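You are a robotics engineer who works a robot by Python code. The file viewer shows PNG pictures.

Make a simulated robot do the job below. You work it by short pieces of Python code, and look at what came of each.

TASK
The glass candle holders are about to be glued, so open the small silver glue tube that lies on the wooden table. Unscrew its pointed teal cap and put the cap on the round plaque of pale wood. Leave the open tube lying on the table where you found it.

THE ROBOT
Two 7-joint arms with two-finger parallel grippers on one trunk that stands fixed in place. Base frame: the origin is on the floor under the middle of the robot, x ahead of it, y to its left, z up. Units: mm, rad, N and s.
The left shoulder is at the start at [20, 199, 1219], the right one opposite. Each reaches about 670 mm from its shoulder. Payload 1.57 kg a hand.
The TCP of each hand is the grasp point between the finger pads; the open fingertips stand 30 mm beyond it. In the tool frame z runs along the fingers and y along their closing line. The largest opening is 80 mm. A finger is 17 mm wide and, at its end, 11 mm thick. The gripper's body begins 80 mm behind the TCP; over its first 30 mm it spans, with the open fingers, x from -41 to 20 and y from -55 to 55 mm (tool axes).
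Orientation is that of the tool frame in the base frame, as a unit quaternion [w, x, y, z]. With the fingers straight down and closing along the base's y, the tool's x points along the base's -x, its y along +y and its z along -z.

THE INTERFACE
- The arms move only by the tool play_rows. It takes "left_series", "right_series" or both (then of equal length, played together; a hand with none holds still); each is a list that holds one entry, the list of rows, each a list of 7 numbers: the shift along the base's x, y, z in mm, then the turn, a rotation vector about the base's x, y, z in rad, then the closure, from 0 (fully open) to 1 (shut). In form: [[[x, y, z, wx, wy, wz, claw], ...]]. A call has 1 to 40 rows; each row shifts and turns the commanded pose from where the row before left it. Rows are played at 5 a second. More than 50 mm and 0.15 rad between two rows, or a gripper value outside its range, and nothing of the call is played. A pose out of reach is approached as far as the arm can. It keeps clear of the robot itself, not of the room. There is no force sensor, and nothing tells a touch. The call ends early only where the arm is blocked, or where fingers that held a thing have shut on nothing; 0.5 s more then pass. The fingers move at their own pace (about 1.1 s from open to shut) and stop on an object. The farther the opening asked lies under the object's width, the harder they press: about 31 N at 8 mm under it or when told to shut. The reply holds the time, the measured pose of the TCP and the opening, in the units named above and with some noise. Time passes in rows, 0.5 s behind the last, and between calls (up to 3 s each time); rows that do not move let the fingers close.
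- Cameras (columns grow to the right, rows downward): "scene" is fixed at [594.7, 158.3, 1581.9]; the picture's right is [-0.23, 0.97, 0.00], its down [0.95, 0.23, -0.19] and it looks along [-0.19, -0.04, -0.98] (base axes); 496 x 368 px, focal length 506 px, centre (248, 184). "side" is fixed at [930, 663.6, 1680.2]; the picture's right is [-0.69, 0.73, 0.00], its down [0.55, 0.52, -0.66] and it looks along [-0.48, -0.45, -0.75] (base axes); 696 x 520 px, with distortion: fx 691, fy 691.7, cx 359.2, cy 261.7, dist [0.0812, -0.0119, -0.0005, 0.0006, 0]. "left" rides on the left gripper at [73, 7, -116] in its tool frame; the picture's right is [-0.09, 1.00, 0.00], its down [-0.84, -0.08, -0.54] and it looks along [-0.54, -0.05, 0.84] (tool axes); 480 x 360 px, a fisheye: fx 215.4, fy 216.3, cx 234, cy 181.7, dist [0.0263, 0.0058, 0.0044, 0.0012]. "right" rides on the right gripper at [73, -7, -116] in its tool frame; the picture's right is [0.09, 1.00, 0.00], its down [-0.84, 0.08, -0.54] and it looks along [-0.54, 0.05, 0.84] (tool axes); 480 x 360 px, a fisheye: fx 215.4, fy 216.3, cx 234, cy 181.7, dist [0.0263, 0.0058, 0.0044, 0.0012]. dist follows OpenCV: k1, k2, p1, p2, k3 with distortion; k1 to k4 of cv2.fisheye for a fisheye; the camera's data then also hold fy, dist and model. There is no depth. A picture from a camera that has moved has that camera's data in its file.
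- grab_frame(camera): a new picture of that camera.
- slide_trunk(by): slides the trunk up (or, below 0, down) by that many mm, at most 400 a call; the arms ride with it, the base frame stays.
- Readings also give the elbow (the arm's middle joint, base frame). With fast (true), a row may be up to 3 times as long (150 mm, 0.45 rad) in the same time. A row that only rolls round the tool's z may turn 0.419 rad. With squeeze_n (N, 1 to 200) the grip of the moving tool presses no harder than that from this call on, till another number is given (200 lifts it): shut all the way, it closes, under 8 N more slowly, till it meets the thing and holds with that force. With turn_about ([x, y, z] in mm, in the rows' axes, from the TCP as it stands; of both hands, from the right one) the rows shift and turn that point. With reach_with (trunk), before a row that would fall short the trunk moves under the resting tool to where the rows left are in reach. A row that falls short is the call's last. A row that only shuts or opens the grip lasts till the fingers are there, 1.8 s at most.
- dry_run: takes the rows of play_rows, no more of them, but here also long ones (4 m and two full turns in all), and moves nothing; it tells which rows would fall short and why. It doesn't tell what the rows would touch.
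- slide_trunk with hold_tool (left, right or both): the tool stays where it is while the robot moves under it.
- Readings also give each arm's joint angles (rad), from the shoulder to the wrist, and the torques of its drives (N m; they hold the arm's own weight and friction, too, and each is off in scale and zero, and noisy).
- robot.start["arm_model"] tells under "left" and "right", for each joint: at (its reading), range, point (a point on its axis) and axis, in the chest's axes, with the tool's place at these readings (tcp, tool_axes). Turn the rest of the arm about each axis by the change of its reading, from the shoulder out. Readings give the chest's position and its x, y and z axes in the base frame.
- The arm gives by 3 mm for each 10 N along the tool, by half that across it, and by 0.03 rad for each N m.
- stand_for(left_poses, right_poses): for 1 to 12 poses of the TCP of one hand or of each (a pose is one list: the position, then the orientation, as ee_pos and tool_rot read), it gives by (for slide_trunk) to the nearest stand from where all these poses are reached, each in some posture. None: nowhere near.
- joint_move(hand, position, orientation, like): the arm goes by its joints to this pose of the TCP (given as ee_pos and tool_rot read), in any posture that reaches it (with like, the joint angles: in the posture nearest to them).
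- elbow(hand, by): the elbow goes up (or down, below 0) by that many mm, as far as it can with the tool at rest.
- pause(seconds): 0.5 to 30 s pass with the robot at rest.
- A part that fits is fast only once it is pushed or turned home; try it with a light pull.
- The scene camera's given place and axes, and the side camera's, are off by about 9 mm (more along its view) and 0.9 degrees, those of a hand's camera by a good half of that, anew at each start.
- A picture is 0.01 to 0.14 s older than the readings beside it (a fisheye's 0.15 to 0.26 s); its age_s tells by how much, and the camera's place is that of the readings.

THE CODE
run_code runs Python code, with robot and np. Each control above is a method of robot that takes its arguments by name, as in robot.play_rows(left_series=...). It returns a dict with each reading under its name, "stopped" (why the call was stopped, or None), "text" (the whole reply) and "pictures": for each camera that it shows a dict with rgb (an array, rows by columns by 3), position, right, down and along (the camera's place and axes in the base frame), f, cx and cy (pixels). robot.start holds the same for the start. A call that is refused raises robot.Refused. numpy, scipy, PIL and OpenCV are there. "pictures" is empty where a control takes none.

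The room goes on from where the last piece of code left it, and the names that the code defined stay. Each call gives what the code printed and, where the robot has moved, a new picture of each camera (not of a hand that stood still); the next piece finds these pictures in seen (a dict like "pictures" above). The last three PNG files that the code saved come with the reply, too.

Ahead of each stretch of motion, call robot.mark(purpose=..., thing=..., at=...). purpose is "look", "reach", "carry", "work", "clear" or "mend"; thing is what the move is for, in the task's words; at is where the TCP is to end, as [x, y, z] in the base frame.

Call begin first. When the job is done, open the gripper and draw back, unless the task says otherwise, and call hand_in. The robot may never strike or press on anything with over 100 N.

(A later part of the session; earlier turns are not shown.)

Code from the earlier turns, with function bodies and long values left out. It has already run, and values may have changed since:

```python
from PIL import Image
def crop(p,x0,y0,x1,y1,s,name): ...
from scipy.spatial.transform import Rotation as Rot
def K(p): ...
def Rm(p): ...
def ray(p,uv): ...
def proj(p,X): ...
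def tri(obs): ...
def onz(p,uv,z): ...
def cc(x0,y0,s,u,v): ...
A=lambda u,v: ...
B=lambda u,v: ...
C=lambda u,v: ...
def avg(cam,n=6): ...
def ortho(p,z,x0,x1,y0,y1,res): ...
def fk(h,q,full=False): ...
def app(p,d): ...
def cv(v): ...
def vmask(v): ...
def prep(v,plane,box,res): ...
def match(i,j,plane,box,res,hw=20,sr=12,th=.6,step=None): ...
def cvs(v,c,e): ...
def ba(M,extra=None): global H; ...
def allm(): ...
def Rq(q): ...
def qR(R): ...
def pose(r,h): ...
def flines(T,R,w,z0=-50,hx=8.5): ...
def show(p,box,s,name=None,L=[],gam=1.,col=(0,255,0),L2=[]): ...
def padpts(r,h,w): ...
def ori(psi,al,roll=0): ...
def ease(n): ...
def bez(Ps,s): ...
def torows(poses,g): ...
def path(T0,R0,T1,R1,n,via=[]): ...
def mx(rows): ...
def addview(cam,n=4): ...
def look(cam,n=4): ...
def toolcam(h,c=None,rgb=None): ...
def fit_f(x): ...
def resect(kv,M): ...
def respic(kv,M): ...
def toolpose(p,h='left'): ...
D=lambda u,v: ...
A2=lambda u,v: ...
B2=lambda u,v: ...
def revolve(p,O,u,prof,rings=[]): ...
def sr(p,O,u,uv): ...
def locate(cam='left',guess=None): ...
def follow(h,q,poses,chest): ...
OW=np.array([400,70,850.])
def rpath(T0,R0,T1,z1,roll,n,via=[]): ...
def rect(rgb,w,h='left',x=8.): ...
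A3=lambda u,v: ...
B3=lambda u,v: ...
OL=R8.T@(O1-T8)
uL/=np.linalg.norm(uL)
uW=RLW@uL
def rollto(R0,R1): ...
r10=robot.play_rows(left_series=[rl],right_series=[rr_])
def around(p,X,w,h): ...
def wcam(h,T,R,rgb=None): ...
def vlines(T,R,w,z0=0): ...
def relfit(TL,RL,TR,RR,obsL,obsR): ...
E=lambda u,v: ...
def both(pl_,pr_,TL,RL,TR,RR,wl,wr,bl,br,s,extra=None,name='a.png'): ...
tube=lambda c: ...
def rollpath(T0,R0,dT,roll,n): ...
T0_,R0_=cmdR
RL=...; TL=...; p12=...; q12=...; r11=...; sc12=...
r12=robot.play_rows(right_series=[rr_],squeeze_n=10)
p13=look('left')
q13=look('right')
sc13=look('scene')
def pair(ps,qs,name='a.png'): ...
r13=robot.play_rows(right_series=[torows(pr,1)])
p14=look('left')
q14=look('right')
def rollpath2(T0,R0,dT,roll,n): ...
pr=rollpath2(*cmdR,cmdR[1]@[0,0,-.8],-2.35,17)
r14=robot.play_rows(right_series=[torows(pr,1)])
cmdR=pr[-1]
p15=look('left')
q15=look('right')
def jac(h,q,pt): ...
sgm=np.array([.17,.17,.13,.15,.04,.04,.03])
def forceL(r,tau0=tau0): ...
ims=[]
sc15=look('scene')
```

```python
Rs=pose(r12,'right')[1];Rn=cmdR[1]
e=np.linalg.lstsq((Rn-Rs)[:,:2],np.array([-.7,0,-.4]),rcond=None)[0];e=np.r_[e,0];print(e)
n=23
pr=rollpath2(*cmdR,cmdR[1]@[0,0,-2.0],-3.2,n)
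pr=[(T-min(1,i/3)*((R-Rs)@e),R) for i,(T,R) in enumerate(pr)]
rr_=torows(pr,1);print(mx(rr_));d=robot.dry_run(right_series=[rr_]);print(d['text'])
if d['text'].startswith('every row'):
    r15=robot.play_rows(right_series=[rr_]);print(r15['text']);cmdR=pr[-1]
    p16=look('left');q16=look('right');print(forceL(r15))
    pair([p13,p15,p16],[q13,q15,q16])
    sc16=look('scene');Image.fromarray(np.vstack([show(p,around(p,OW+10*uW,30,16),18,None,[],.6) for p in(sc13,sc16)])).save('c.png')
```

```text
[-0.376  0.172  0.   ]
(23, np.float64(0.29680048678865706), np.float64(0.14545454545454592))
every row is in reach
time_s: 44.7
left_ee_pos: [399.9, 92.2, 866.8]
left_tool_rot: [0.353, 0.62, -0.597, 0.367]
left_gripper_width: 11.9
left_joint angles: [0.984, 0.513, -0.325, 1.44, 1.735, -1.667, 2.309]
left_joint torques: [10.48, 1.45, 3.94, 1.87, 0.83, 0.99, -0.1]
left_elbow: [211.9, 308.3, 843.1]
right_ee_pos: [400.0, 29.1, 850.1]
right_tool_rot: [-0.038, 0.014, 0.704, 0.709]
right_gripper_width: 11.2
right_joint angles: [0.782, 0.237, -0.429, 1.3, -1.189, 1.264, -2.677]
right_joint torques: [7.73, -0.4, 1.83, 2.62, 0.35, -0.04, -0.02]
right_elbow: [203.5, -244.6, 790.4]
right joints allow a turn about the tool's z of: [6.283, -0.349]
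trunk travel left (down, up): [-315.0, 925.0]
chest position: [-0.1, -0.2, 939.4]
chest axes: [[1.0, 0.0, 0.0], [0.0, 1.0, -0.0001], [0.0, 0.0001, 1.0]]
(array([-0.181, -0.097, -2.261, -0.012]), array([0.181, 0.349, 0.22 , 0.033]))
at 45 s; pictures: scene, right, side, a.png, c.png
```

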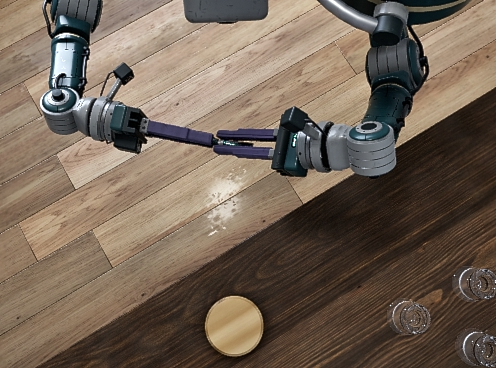

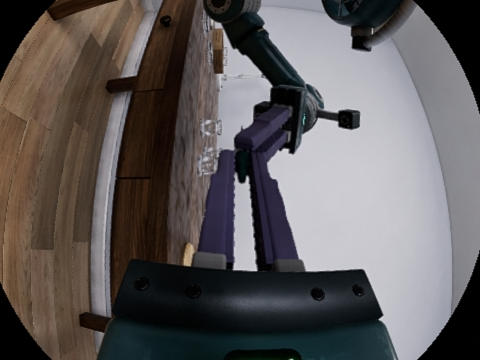

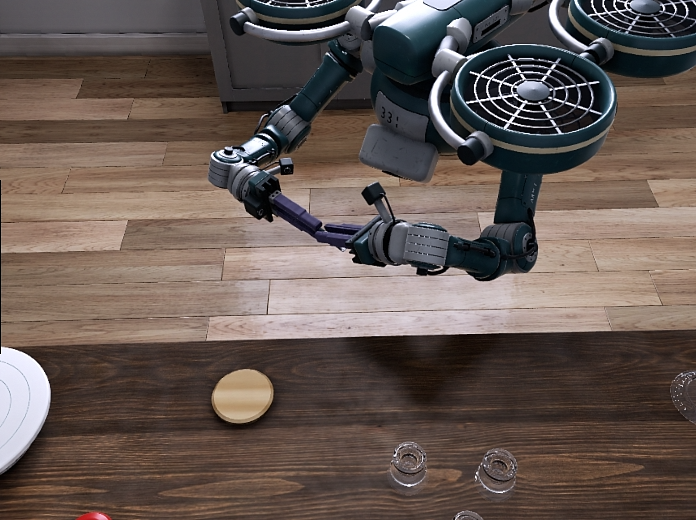

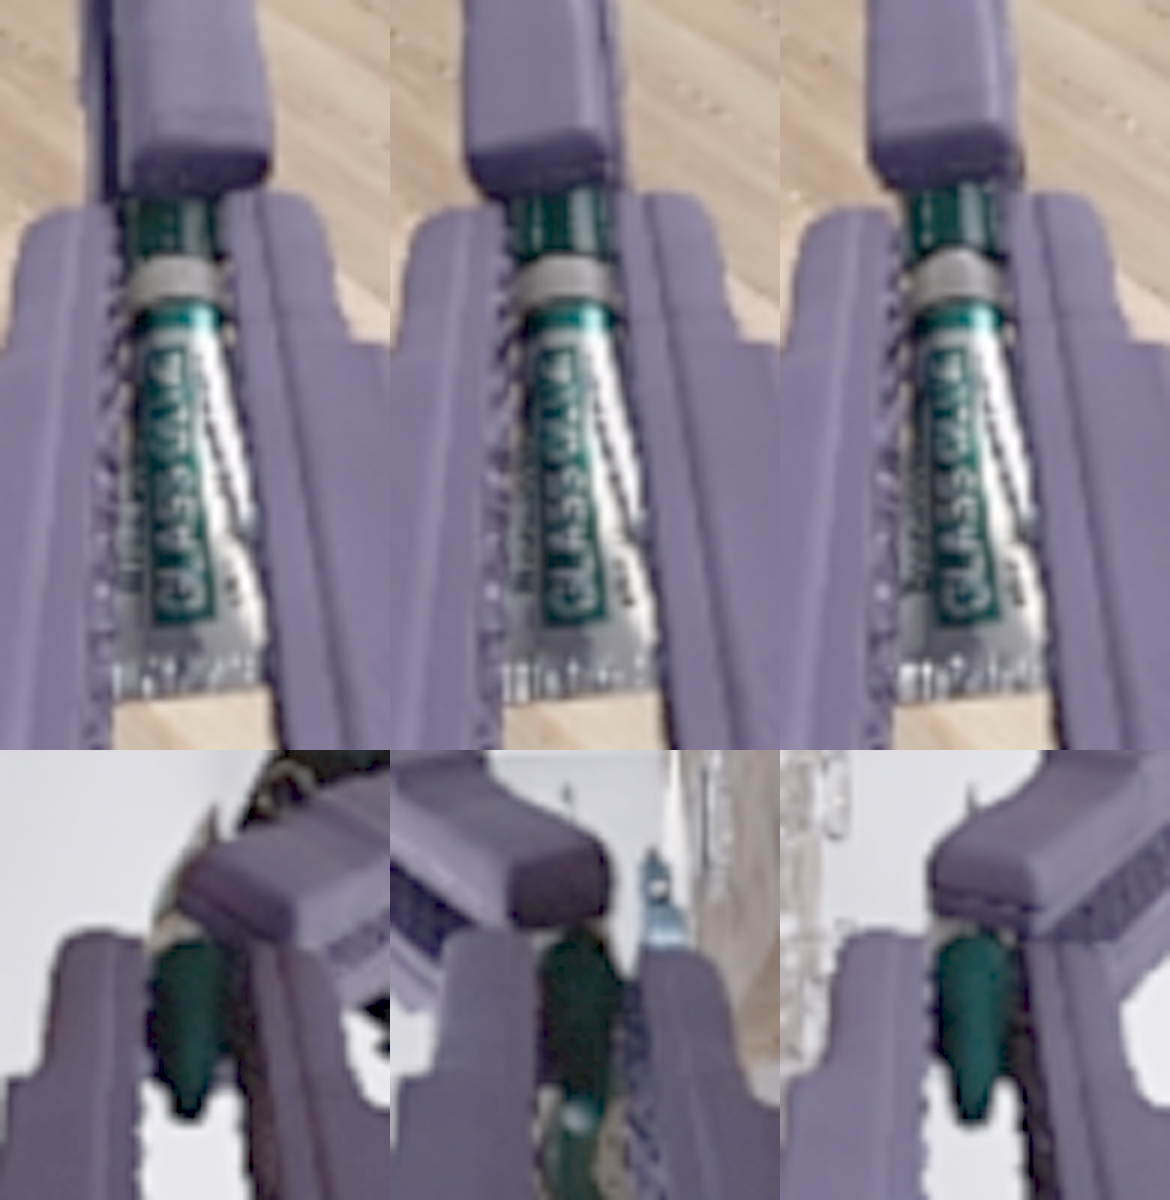

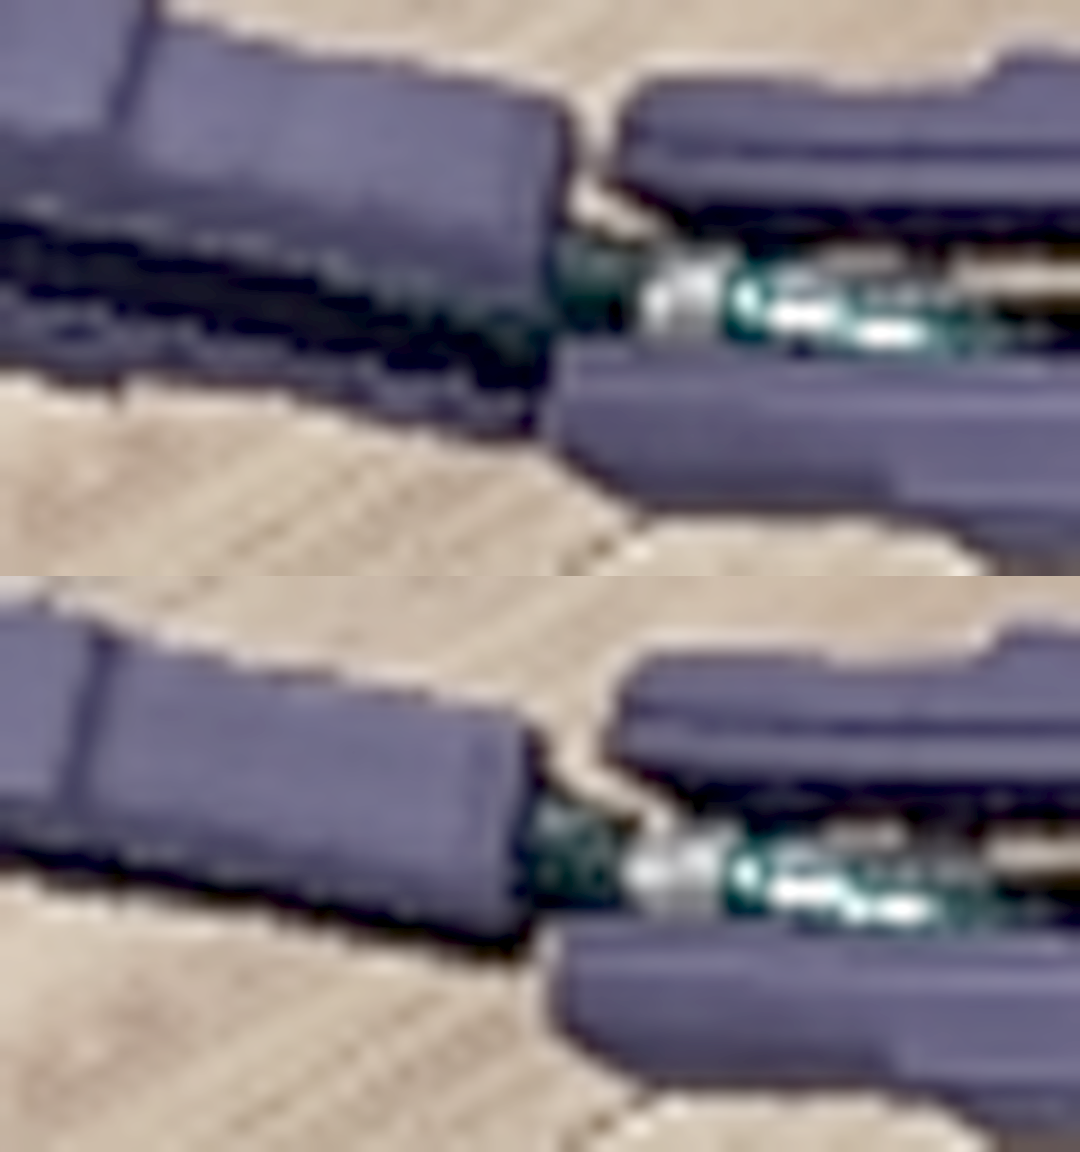

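```python
pr=rollpath2(*cmdR,cmdR[1]@[0,0,-2.0]+[0,0,.5],-.1,2)
r16=robot.play_rows(right_series=[torows(pr,1)]);print(r16['text']);cmdR=pr[-1]
p17=look('left');q17=look('right');print(forceL(r16))
pair([p13,p16,p17],[q13,q16,q17])
sc17=look('scene');Image.fromarray(np.vstack([show(p,around(p,OW+10*uW,30,16),18,None,[],.6) for p in(sc16,sc17)])).save('c.png')
```

```text
time_s: 45.5
left_ee_pos: [398.6, 90.3, 866.0]
left_tool_rot: [0.354, 0.619, -0.597, 0.368]
left_gripper_width: 11.9
left_joint angles: [0.984, 0.51, -0.325, 1.44, 1.735, -1.663, 2.309]
left_joint torques: [9.8, 2.93, 4.28, 1.85, 0.42, 0.73, -0.03]
left_elbow: [214.1, 305.7, 842.4]
right_ee_pos: [400.8, 26.6, 851.6]
right_tool_rot: [-0.005, -0.023, 0.706, 0.708]
right_gripper_width: 11.2
right_joint angles: [0.785, 0.234, -0.422, 1.293, -1.194, 1.279, -2.775]
right_joint torques: [7.51, 0.67, 2.81, 2.14, 0.51, 0.04, -0.06]
right_elbow: [200.8, -245.3, 790.3]
right joints allow a turn about the tool's z of: [6.283, -0.175]
trunk travel left (down, up): [-315.0, 925.0]
chest position: [0.0, -0.1, 939.4]
chest axes: [[1.0, 0.0, 0.0001], [0.0, 1.0, 0.0], [-0.0001, 0.0, 1.0]]
(array([-0.467, -3.405, -1.717,  0.057]), array([0.181, 0.35 , 0.219, 0.033]))
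at 46 s; pictures: scene, right, side, a.png, c.png
```

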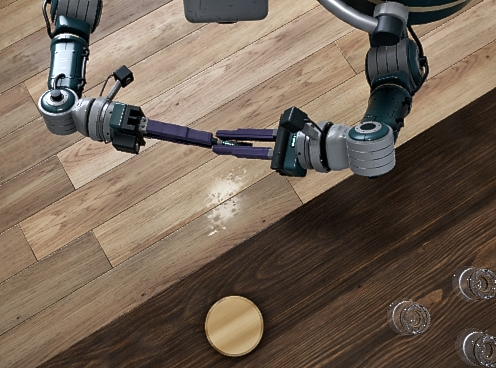

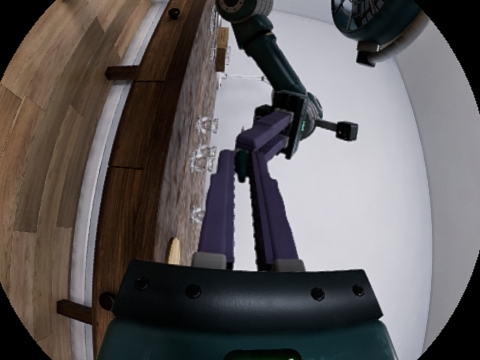

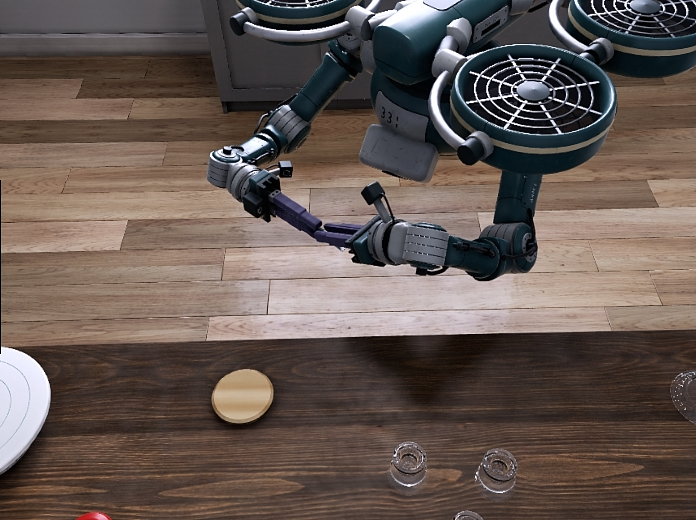

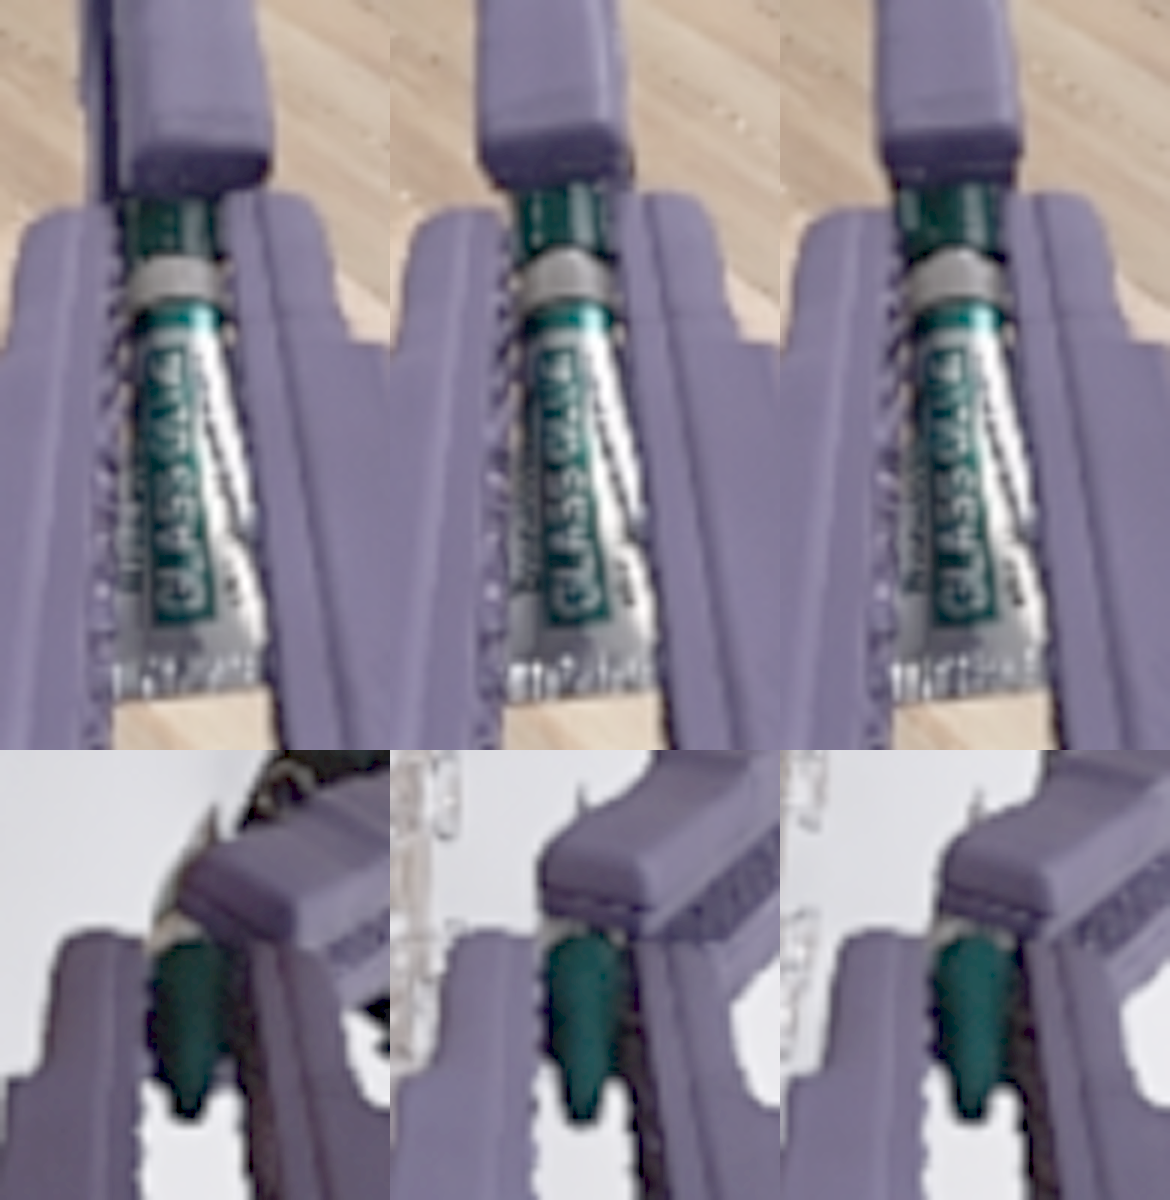

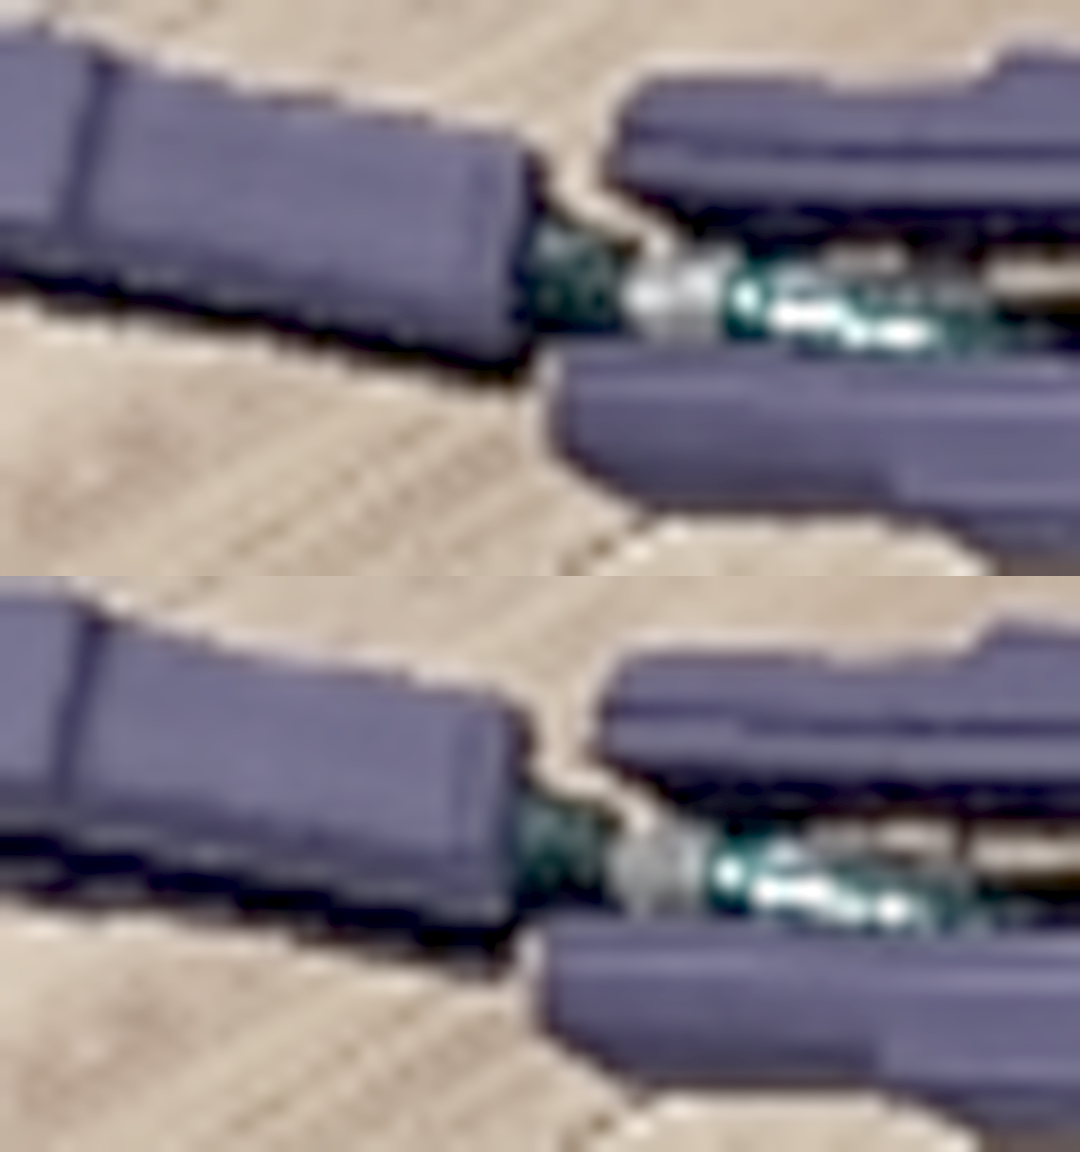

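```python
Ra=R0_@Rot.from_rotvec([0,0,2.5]).as_matrix();Tstart=T0_+R0_@[0,-.5,34]+Ra@[0,.2,2.7];Rstart=R0_@Rot.from_rotvec([0,0,2.8]).as_matrix()
zR=R0_[:,2];T2=Tstart-1.8*zR+[0,0,.2];print(T2-cmdR[0])
rows=[[*map(float,T2-cmdR[0]),0,0,0,1],[0,0,0,0,0,0,.72]]
pr=rollpath2(T2,cmdR[1],np.zeros(3),5.95,16)
rows+=torows(pr,.72);print(mx(rows))
d=robot.dry_run(right_series=[rows]);print(d['text'])
if d['text'].startswith('every row'):
    r17=robot.play_rows(right_series=[rows]);print(r17['text']);cmdR=pr[-1]
    p18=look('left');q18=look('right');print(forceL(r17))
    pair([p12,p17,p18],[q12,q17,q18])
    sc18=look('scene');Image.fromarray(np.vstack([show(p,around(p,OW+10*uW,30,16),14,None,[],.6) for p in(sc12,sc13,sc18)])).save('c.png')
    Image.fromarray(np.hstack([show(q,(222,135,262,190),12,None,[],.35) for q in(q12,q13,q18)])).save('b.png')
```

```text
[-0.025  3.101 -0.435]
(18, np.float64(3.1313104642210865), np.float64(0.3966666666666673))
every row is in reach
time_s: 50.0
left_ee_pos: [398.5, 91.9, 866.4]
left_tool_rot: [0.353, 0.621, -0.596, 0.368]
left_gripper_width: 11.9
left_joint angles: [0.986, 0.513, -0.325, 1.438, 1.735, -1.667, 2.309]
left_joint torques: [9.43, 1.78, 3.42, 1.77, 0.56, 0.65, -0.07]
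left_elbow: [208.6, 309.5, 846.5]
right_ee_pos: [399.4, 28.9, 850.0]
right_tool_rot: [0.115, -0.136, 0.693, 0.699]
right_gripper_width: 22.3
right_joint angles: [1.241, 0.572, -1.395, 1.304, -0.197, 0.887, 2.681]
right_joint torques: [9.27, 0.75, 4.31, 1.16, 0.56, 0.02, 0.01]
right_elbow: [225.8, -306.8, 875.3]
right joints allow a turn about the tool's z of: [0.698, -6.109]
trunk travel left (down, up): [-315.0, 925.0]
chest position: [-0.2, -0.1, 939.1]
chest axes: [[1.0, 0.0, -0.0001], [0.0, 1.0, 0.0], [0.0001, 0.0, 1.0]]
(array([ 0.084, -0.387, -0.267,  0.021]), array([0.181, 0.349, 0.22 , 0.033]))
at 50 s; pictures: scene, right, side, a.png, c.png, b.png
```

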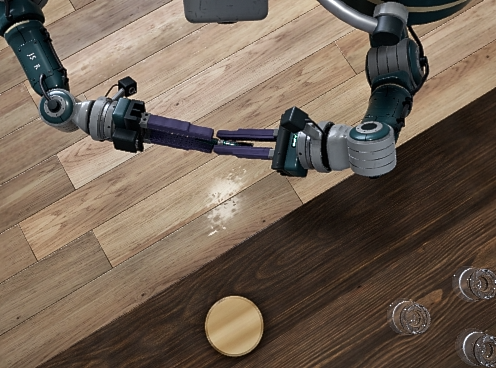

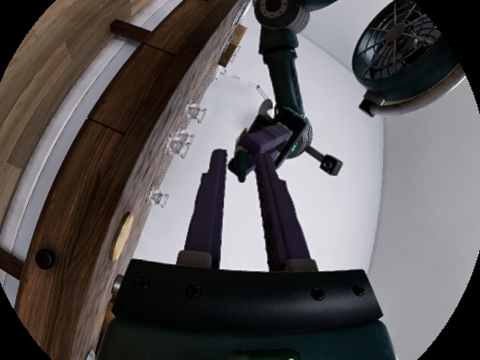

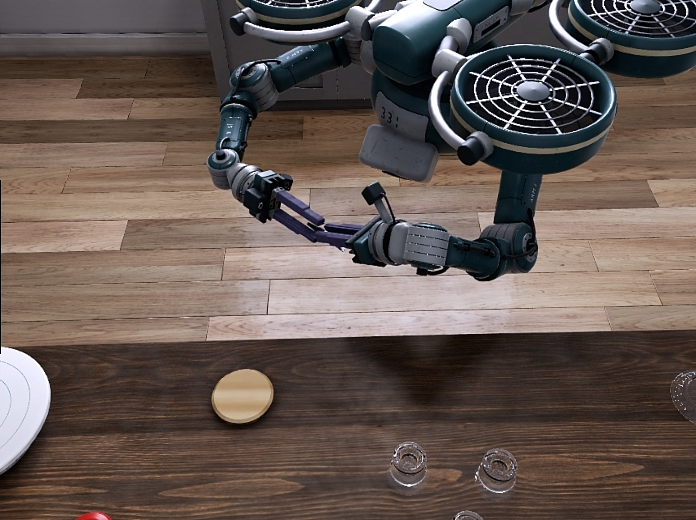

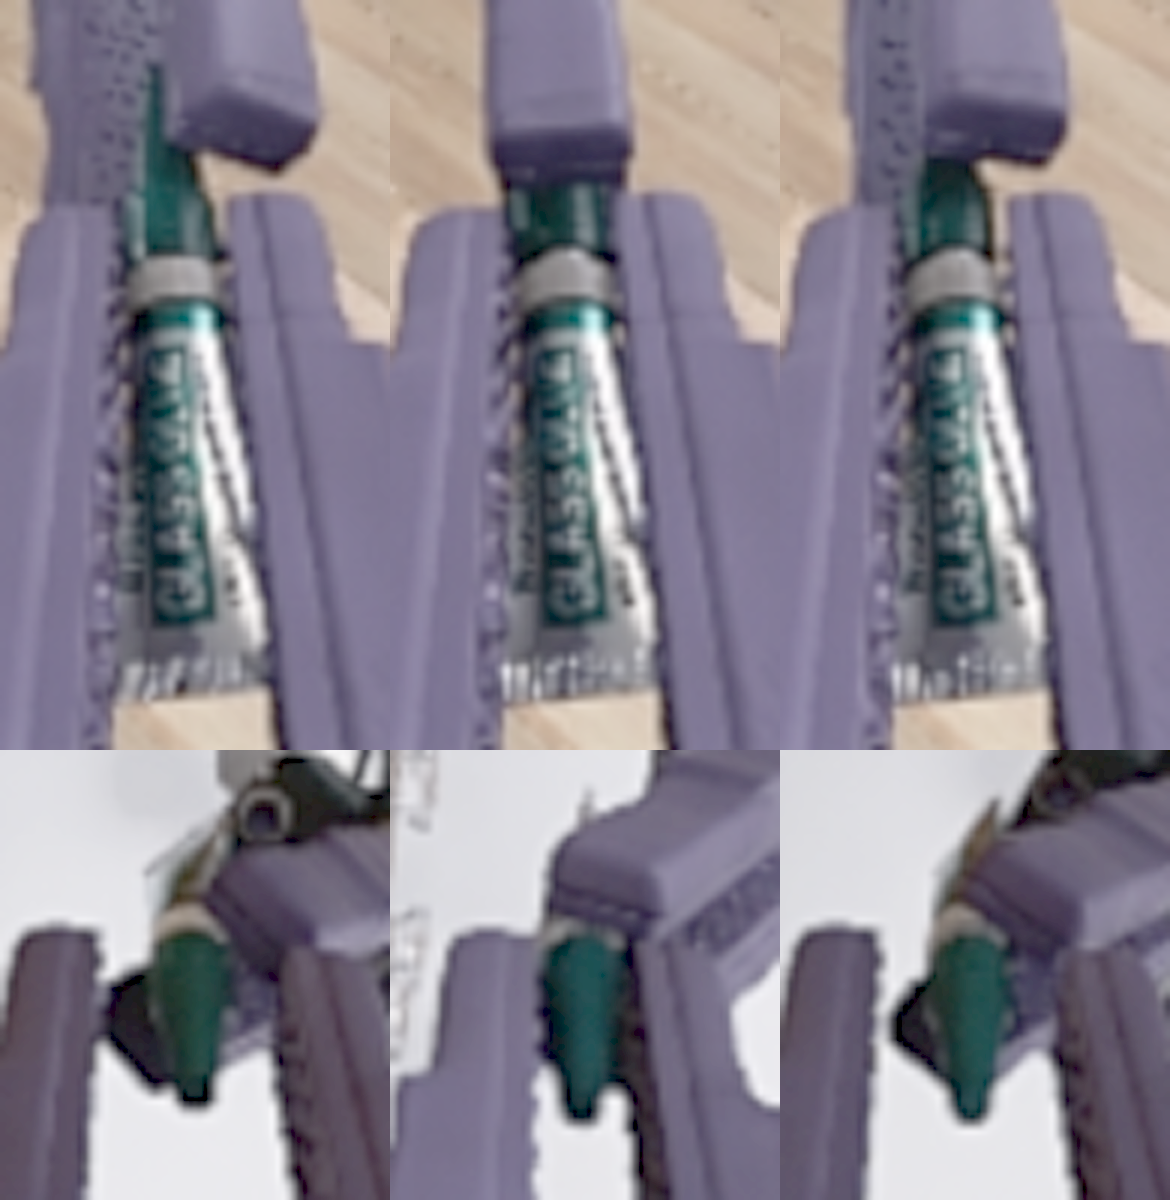

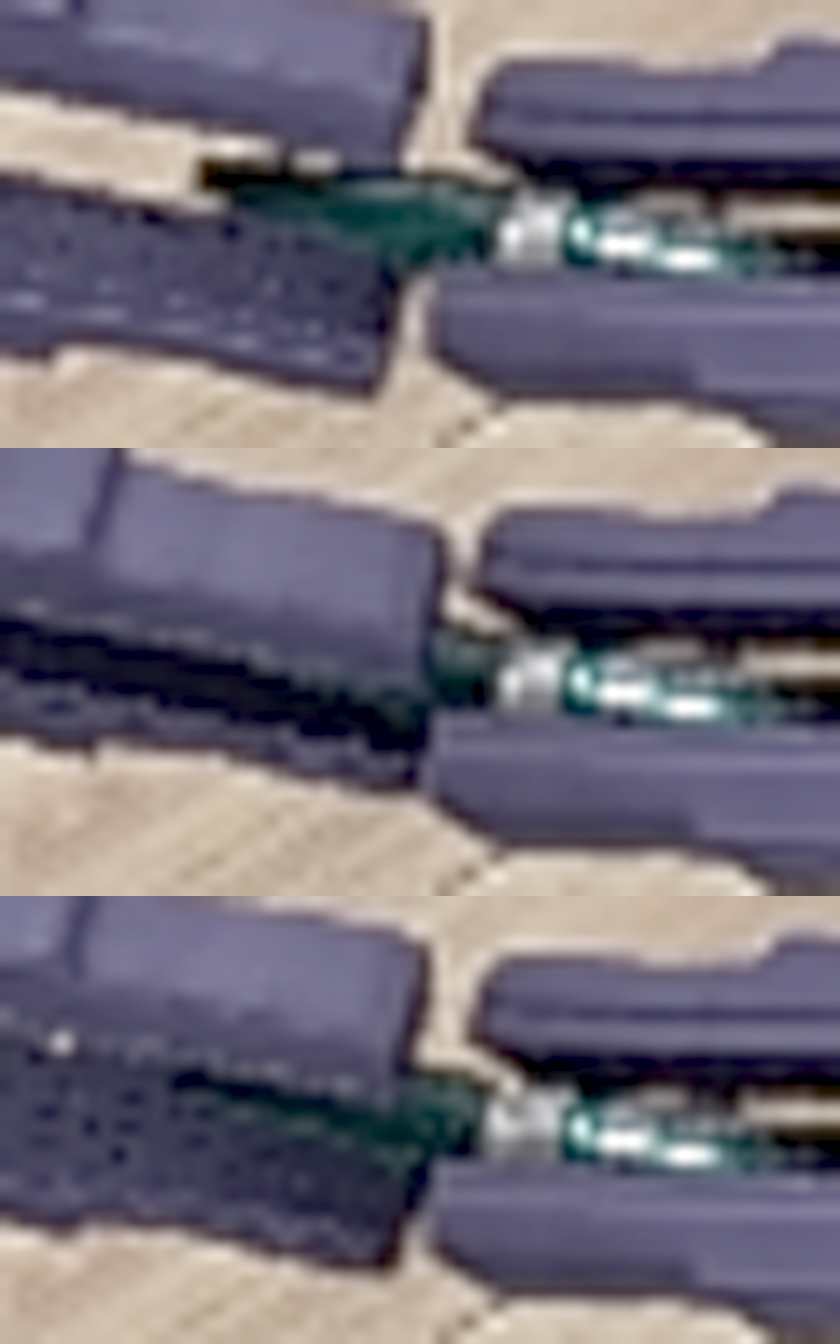

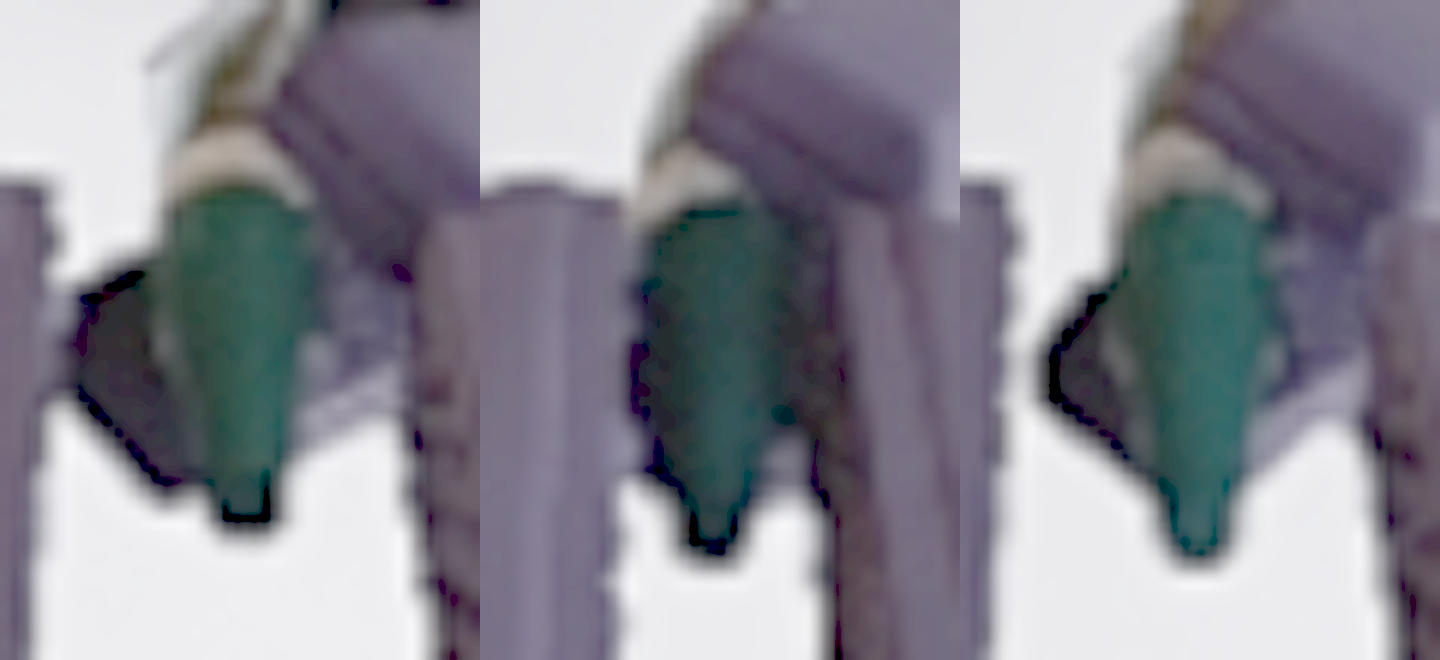

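```python
r18=robot.play_rows(right_series=[[[*map(float,.2*zR),0,0,0,1]]]);print(r18['right_gripper_width'],forceL(r18));cmdR=(cmdR[0]+.2*zR,cmdR[1])
if 10.9<r18['right_gripper_width']<11.6:
    Rs=cmdR[1];Ts=cmdR[0]
    pr=rollpath2(*cmdR,-2.2*zR+[0,0,.3],-2.8,20)
    pr=[(T-.7*((R-Rs)@e),R) for T,R in pr]
    r19=robot.play_rows(right_series=[torows(pr,1)]);print(r19['text']);cmdR=pr[-1]
    p19=look('left');q19=look('right');print(forceL(r19))
    pair([p15,p17,p19],[q15,q17,q19])
    sc19=look('scene');Image.fromarray(np.vstack([show(p,around(p,OW+10*uW,30,16),14,None,[],.6) for p in(sc16,sc19)])).save('c.png')
```

```text
11.1 (array([ 0.247,  0.089, -0.456,  0.042]), array([0.181, 0.349, 0.22 , 0.033]))
time_s: 55.9
left_ee_pos: [398.5, 91.9, 866.7]
left_tool_rot: [0.353, 0.62, -0.596, 0.368]
left_gripper_width: 11.9
left_joint angles: [0.986, 0.513, -0.325, 1.438, 1.737, -1.667, 2.309]
left_joint torques: [9.28, 1.76, 3.33, 1.99, 0.47, 0.6, -0.05]
left_elbow: [208.6, 309.5, 846.5]
right_ee_pos: [399.7, 28.1, 850.8]
right_tool_rot: [-0.705, 0.709, 0.018, -0.008]
right_gripper_width: 10.6
right_joint angles: [0.948, 0.442, -0.831, 1.3, -0.798, 1.049, 0.23]
right_joint torques: [9.13, 0.63, 3.91, 2.54, 0.81, -0.2, -0.02]
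right_elbow: [214.3, -284.8, 820.6]
right joints allow a turn about the tool's z of: [3.491, -3.316]
trunk travel left (down, up): [-315.0, 925.0]
chest position: [-0.1, -0.1, 939.1]
chest axes: [[1.0, 0.0, 0.0], [0.0, 1.0, 0.0], [0.0, 0.0, 1.0]]
(array([ 0.012, -0.311,  0.179,  0.027]), array([0.181, 0.349, 0.22 , 0.033]))
at 56 s; pictures: scene, right, side, a.png, c.png
```

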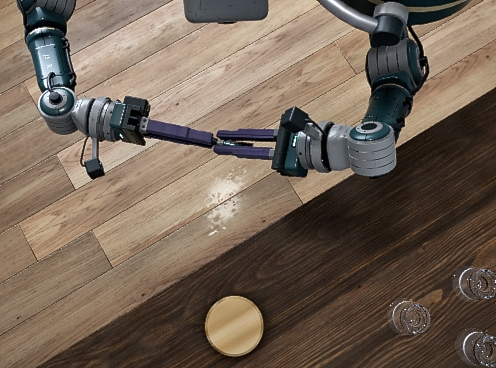

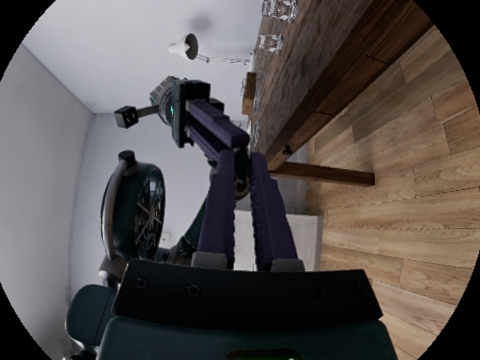

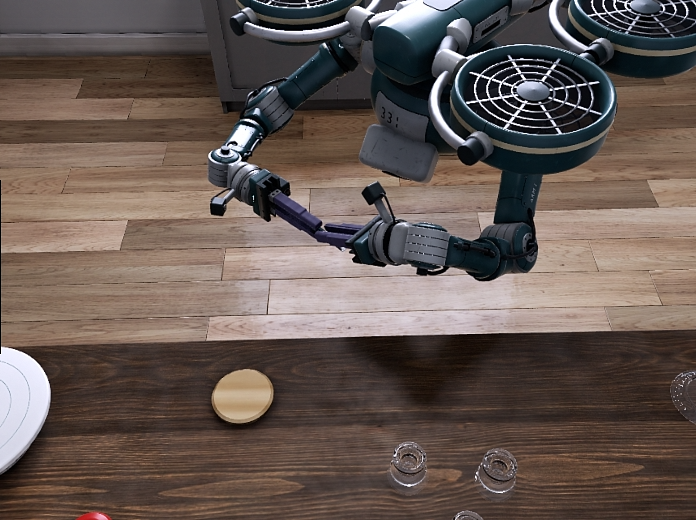

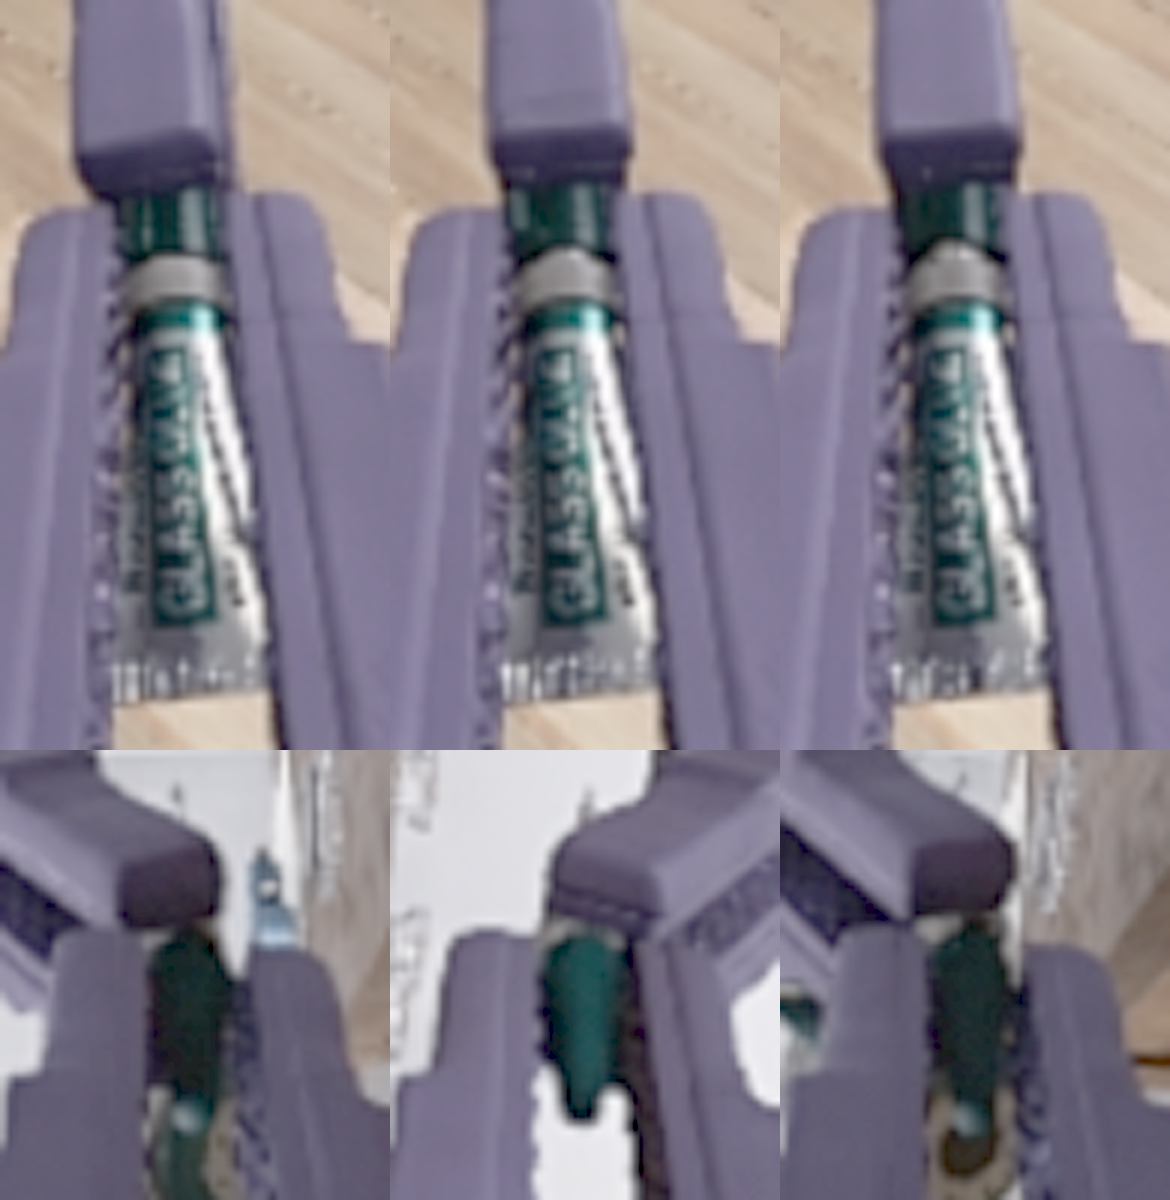

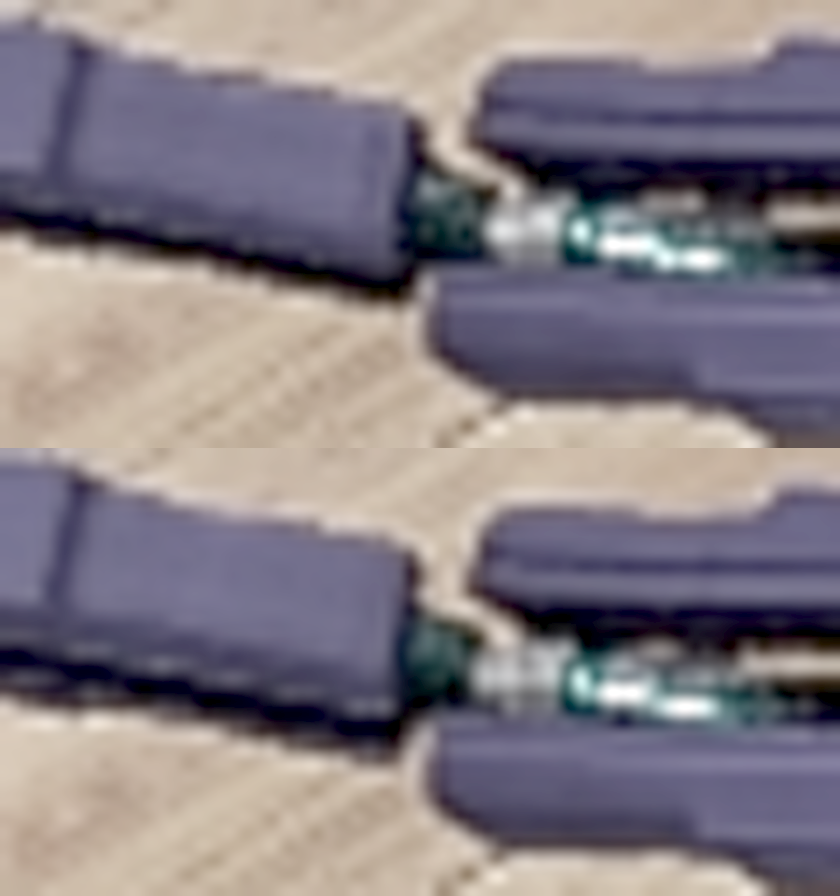

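```python
pr=rollpath2(*cmdR,-2.5*zR,0,2)
r20=robot.play_rows(right_series=[torows(pr,1)]);print(r20['text']);cmdR=pr[-1]
p20=look('left');q20=look('right');print(forceL(r20))
pair([p17,p19,p20],[q15,q19,q20])
sc20=look('scene');Image.fromarray(np.vstack([show(p,around(p,OW+10*uW,30,16),14,None,[],.6) for p in(sc19,sc20)])).save('c.png')
```

```text
time_s: 56.7
left_ee_pos: [398.6, 91.9, 866.4]
left_tool_rot: [0.354, 0.62, -0.597, 0.367]
left_gripper_width: 11.9
left_joint angles: [0.986, 0.513, -0.325, 1.438, 1.735, -1.667, 2.309]
left_joint torques: [9.45, 1.94, 3.14, 1.77, 0.57, 0.58, -0.08]
left_elbow: [208.6, 309.5, 846.5]
right_ee_pos: [401.1, 26.2, 852.8]
right_tool_rot: [-0.706, 0.708, 0.02, -0.006]
right_gripper_width: 10.6
right_joint angles: [0.946, 0.443, -0.827, 1.297, -0.796, 1.056, 0.223]
right_joint torques: [8.37, -0.19, 3.89, 1.84, 0.62, -0.17, -0.09]
right_elbow: [210.3, -282.9, 820.3]
right joints allow a turn about the tool's z of: [3.491, -3.316]
trunk travel left (down, up): [-315.0, 925.0]
chest position: [-0.1, -0.1, 939.1]
chest axes: [[1.0, 0.0, 0.0], [0.0, 1.0, 0.0], [0.0, 0.0, 1.0]]
(array([ 0.352, -0.375, -0.001,  0.009]), array([0.181, 0.349, 0.22 , 0.033]))
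at 57 s; pictures: scene, side, a.png, c.png
```

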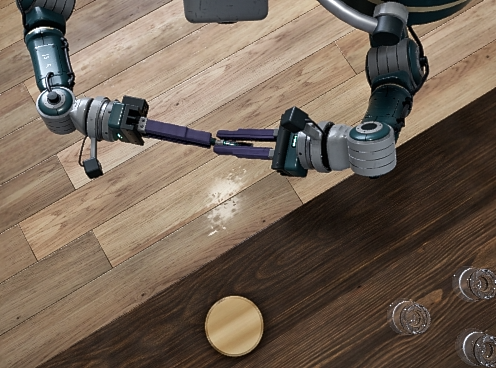

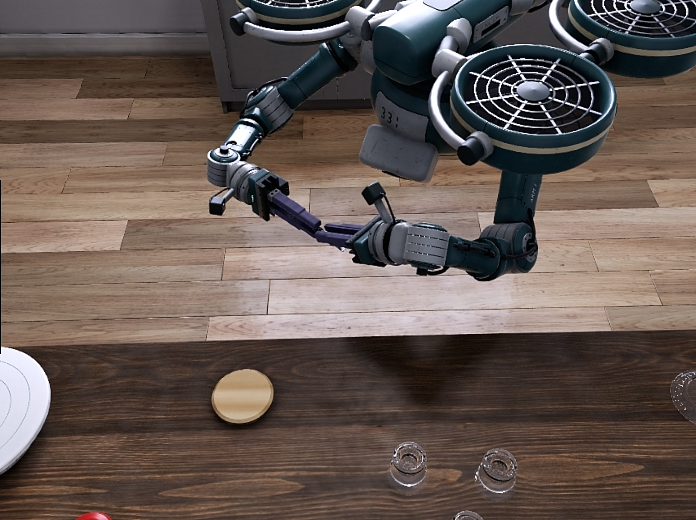

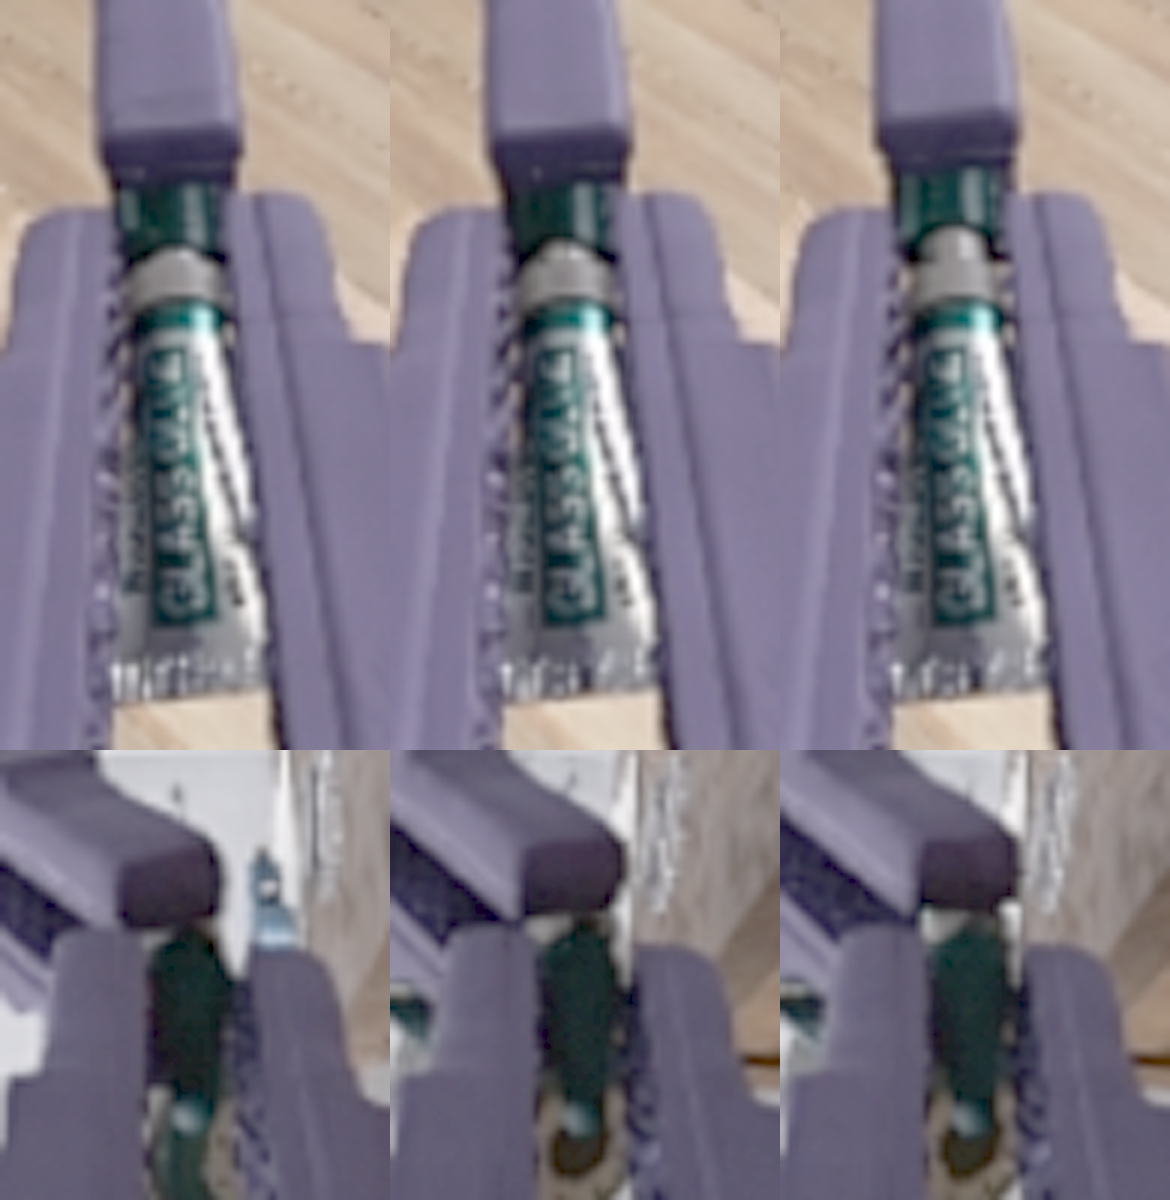

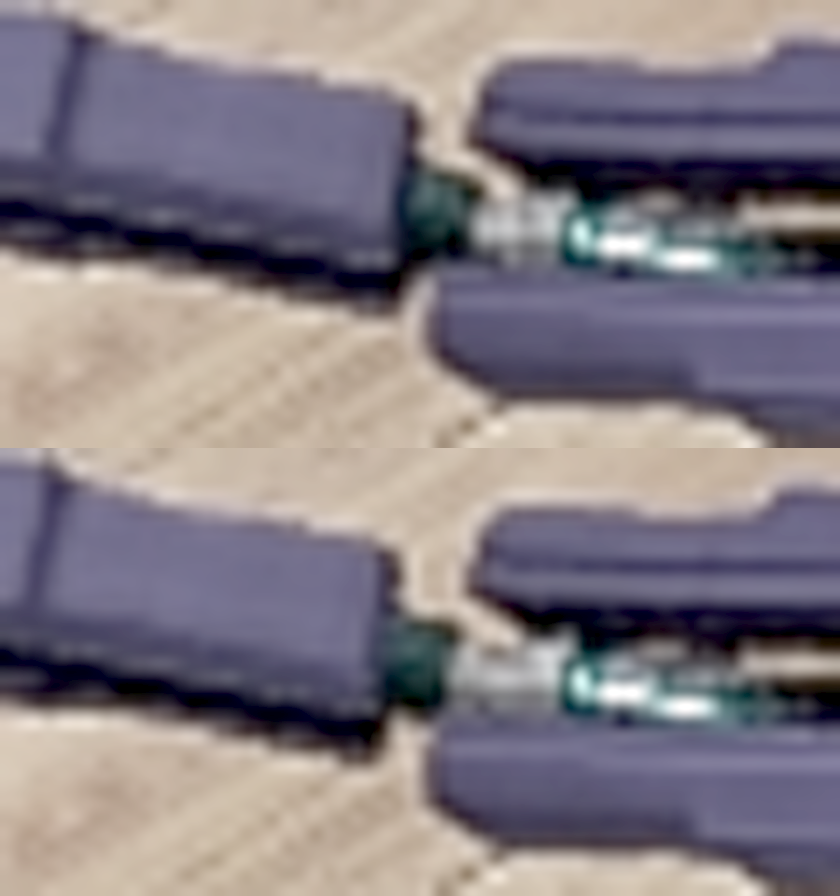

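```python
robot.mark(purpose='work',thing='teal cap',at=[float(v) for v in (cmdR[0]-34*zR).round()])
pr=rollpath(*cmdR,-34*zR,0,7)
r21=robot.play_rows(right_series=[torows(pr,1)]);print(r21['text']);cmdR=pr[-1]
p21=look('left');q21=look('right');print(forceL(r21))
sc21=look('scene');sd21=look('side')
Image.fromarray(np.hstack([show(p21,(210,90,275,240),8,None,[],.5),show(q21,(210,90,275,240),8,None,[],.45)])).save('a.png')
Image.fromarray(np.vstack([show(p,around(p,OW+25*uW,40,20),14,None,[],.6) for p in(sc21,sd21)])).save('c.png')
```

```text
time_s: 58.3
left_ee_pos: [398.5, 91.9, 866.5]
left_tool_rot: [0.353, 0.62, -0.597, 0.367]
left_gripper_width: 11.9
left_joint angles: [0.986, 0.513, -0.325, 1.438, 1.735, -1.667, 2.309]
left_joint torques: [9.55, 1.71, 3.23, 1.93, 0.56, 0.66, -0.08]
left_elbow: [208.6, 309.5, 846.5]
right_ee_pos: [400.7, -8.7, 852.0]
right_tool_rot: [-0.706, 0.708, 0.02, -0.005]
right_gripper_width: 10.6
right_joint angles: [0.93, 0.52, -0.787, 1.288, -0.752, 1.138, 0.199]
right_joint torques: [8.27, 1.04, 3.83, 2.01, 0.77, -0.07, -0.12]
right_elbow: [208.3, -303.0, 822.1]
right joints allow a turn about the tool's z of: [3.491, -3.316]
trunk travel left (down, up): [-315.0, 925.0]
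chest position: [-0.1, -0.1, 939.1]
chest axes: [[1.0, 0.0, 0.0], [0.0, 1.0, 0.0], [0.0, 0.0, 1.0]]
(array([ 0.096,  0.005, -0.101, -0.   ]), array([0.181, 0.349, 0.22 , 0.033]))
at 58 s; pictures: scene, right, side, a.png, c.png
```

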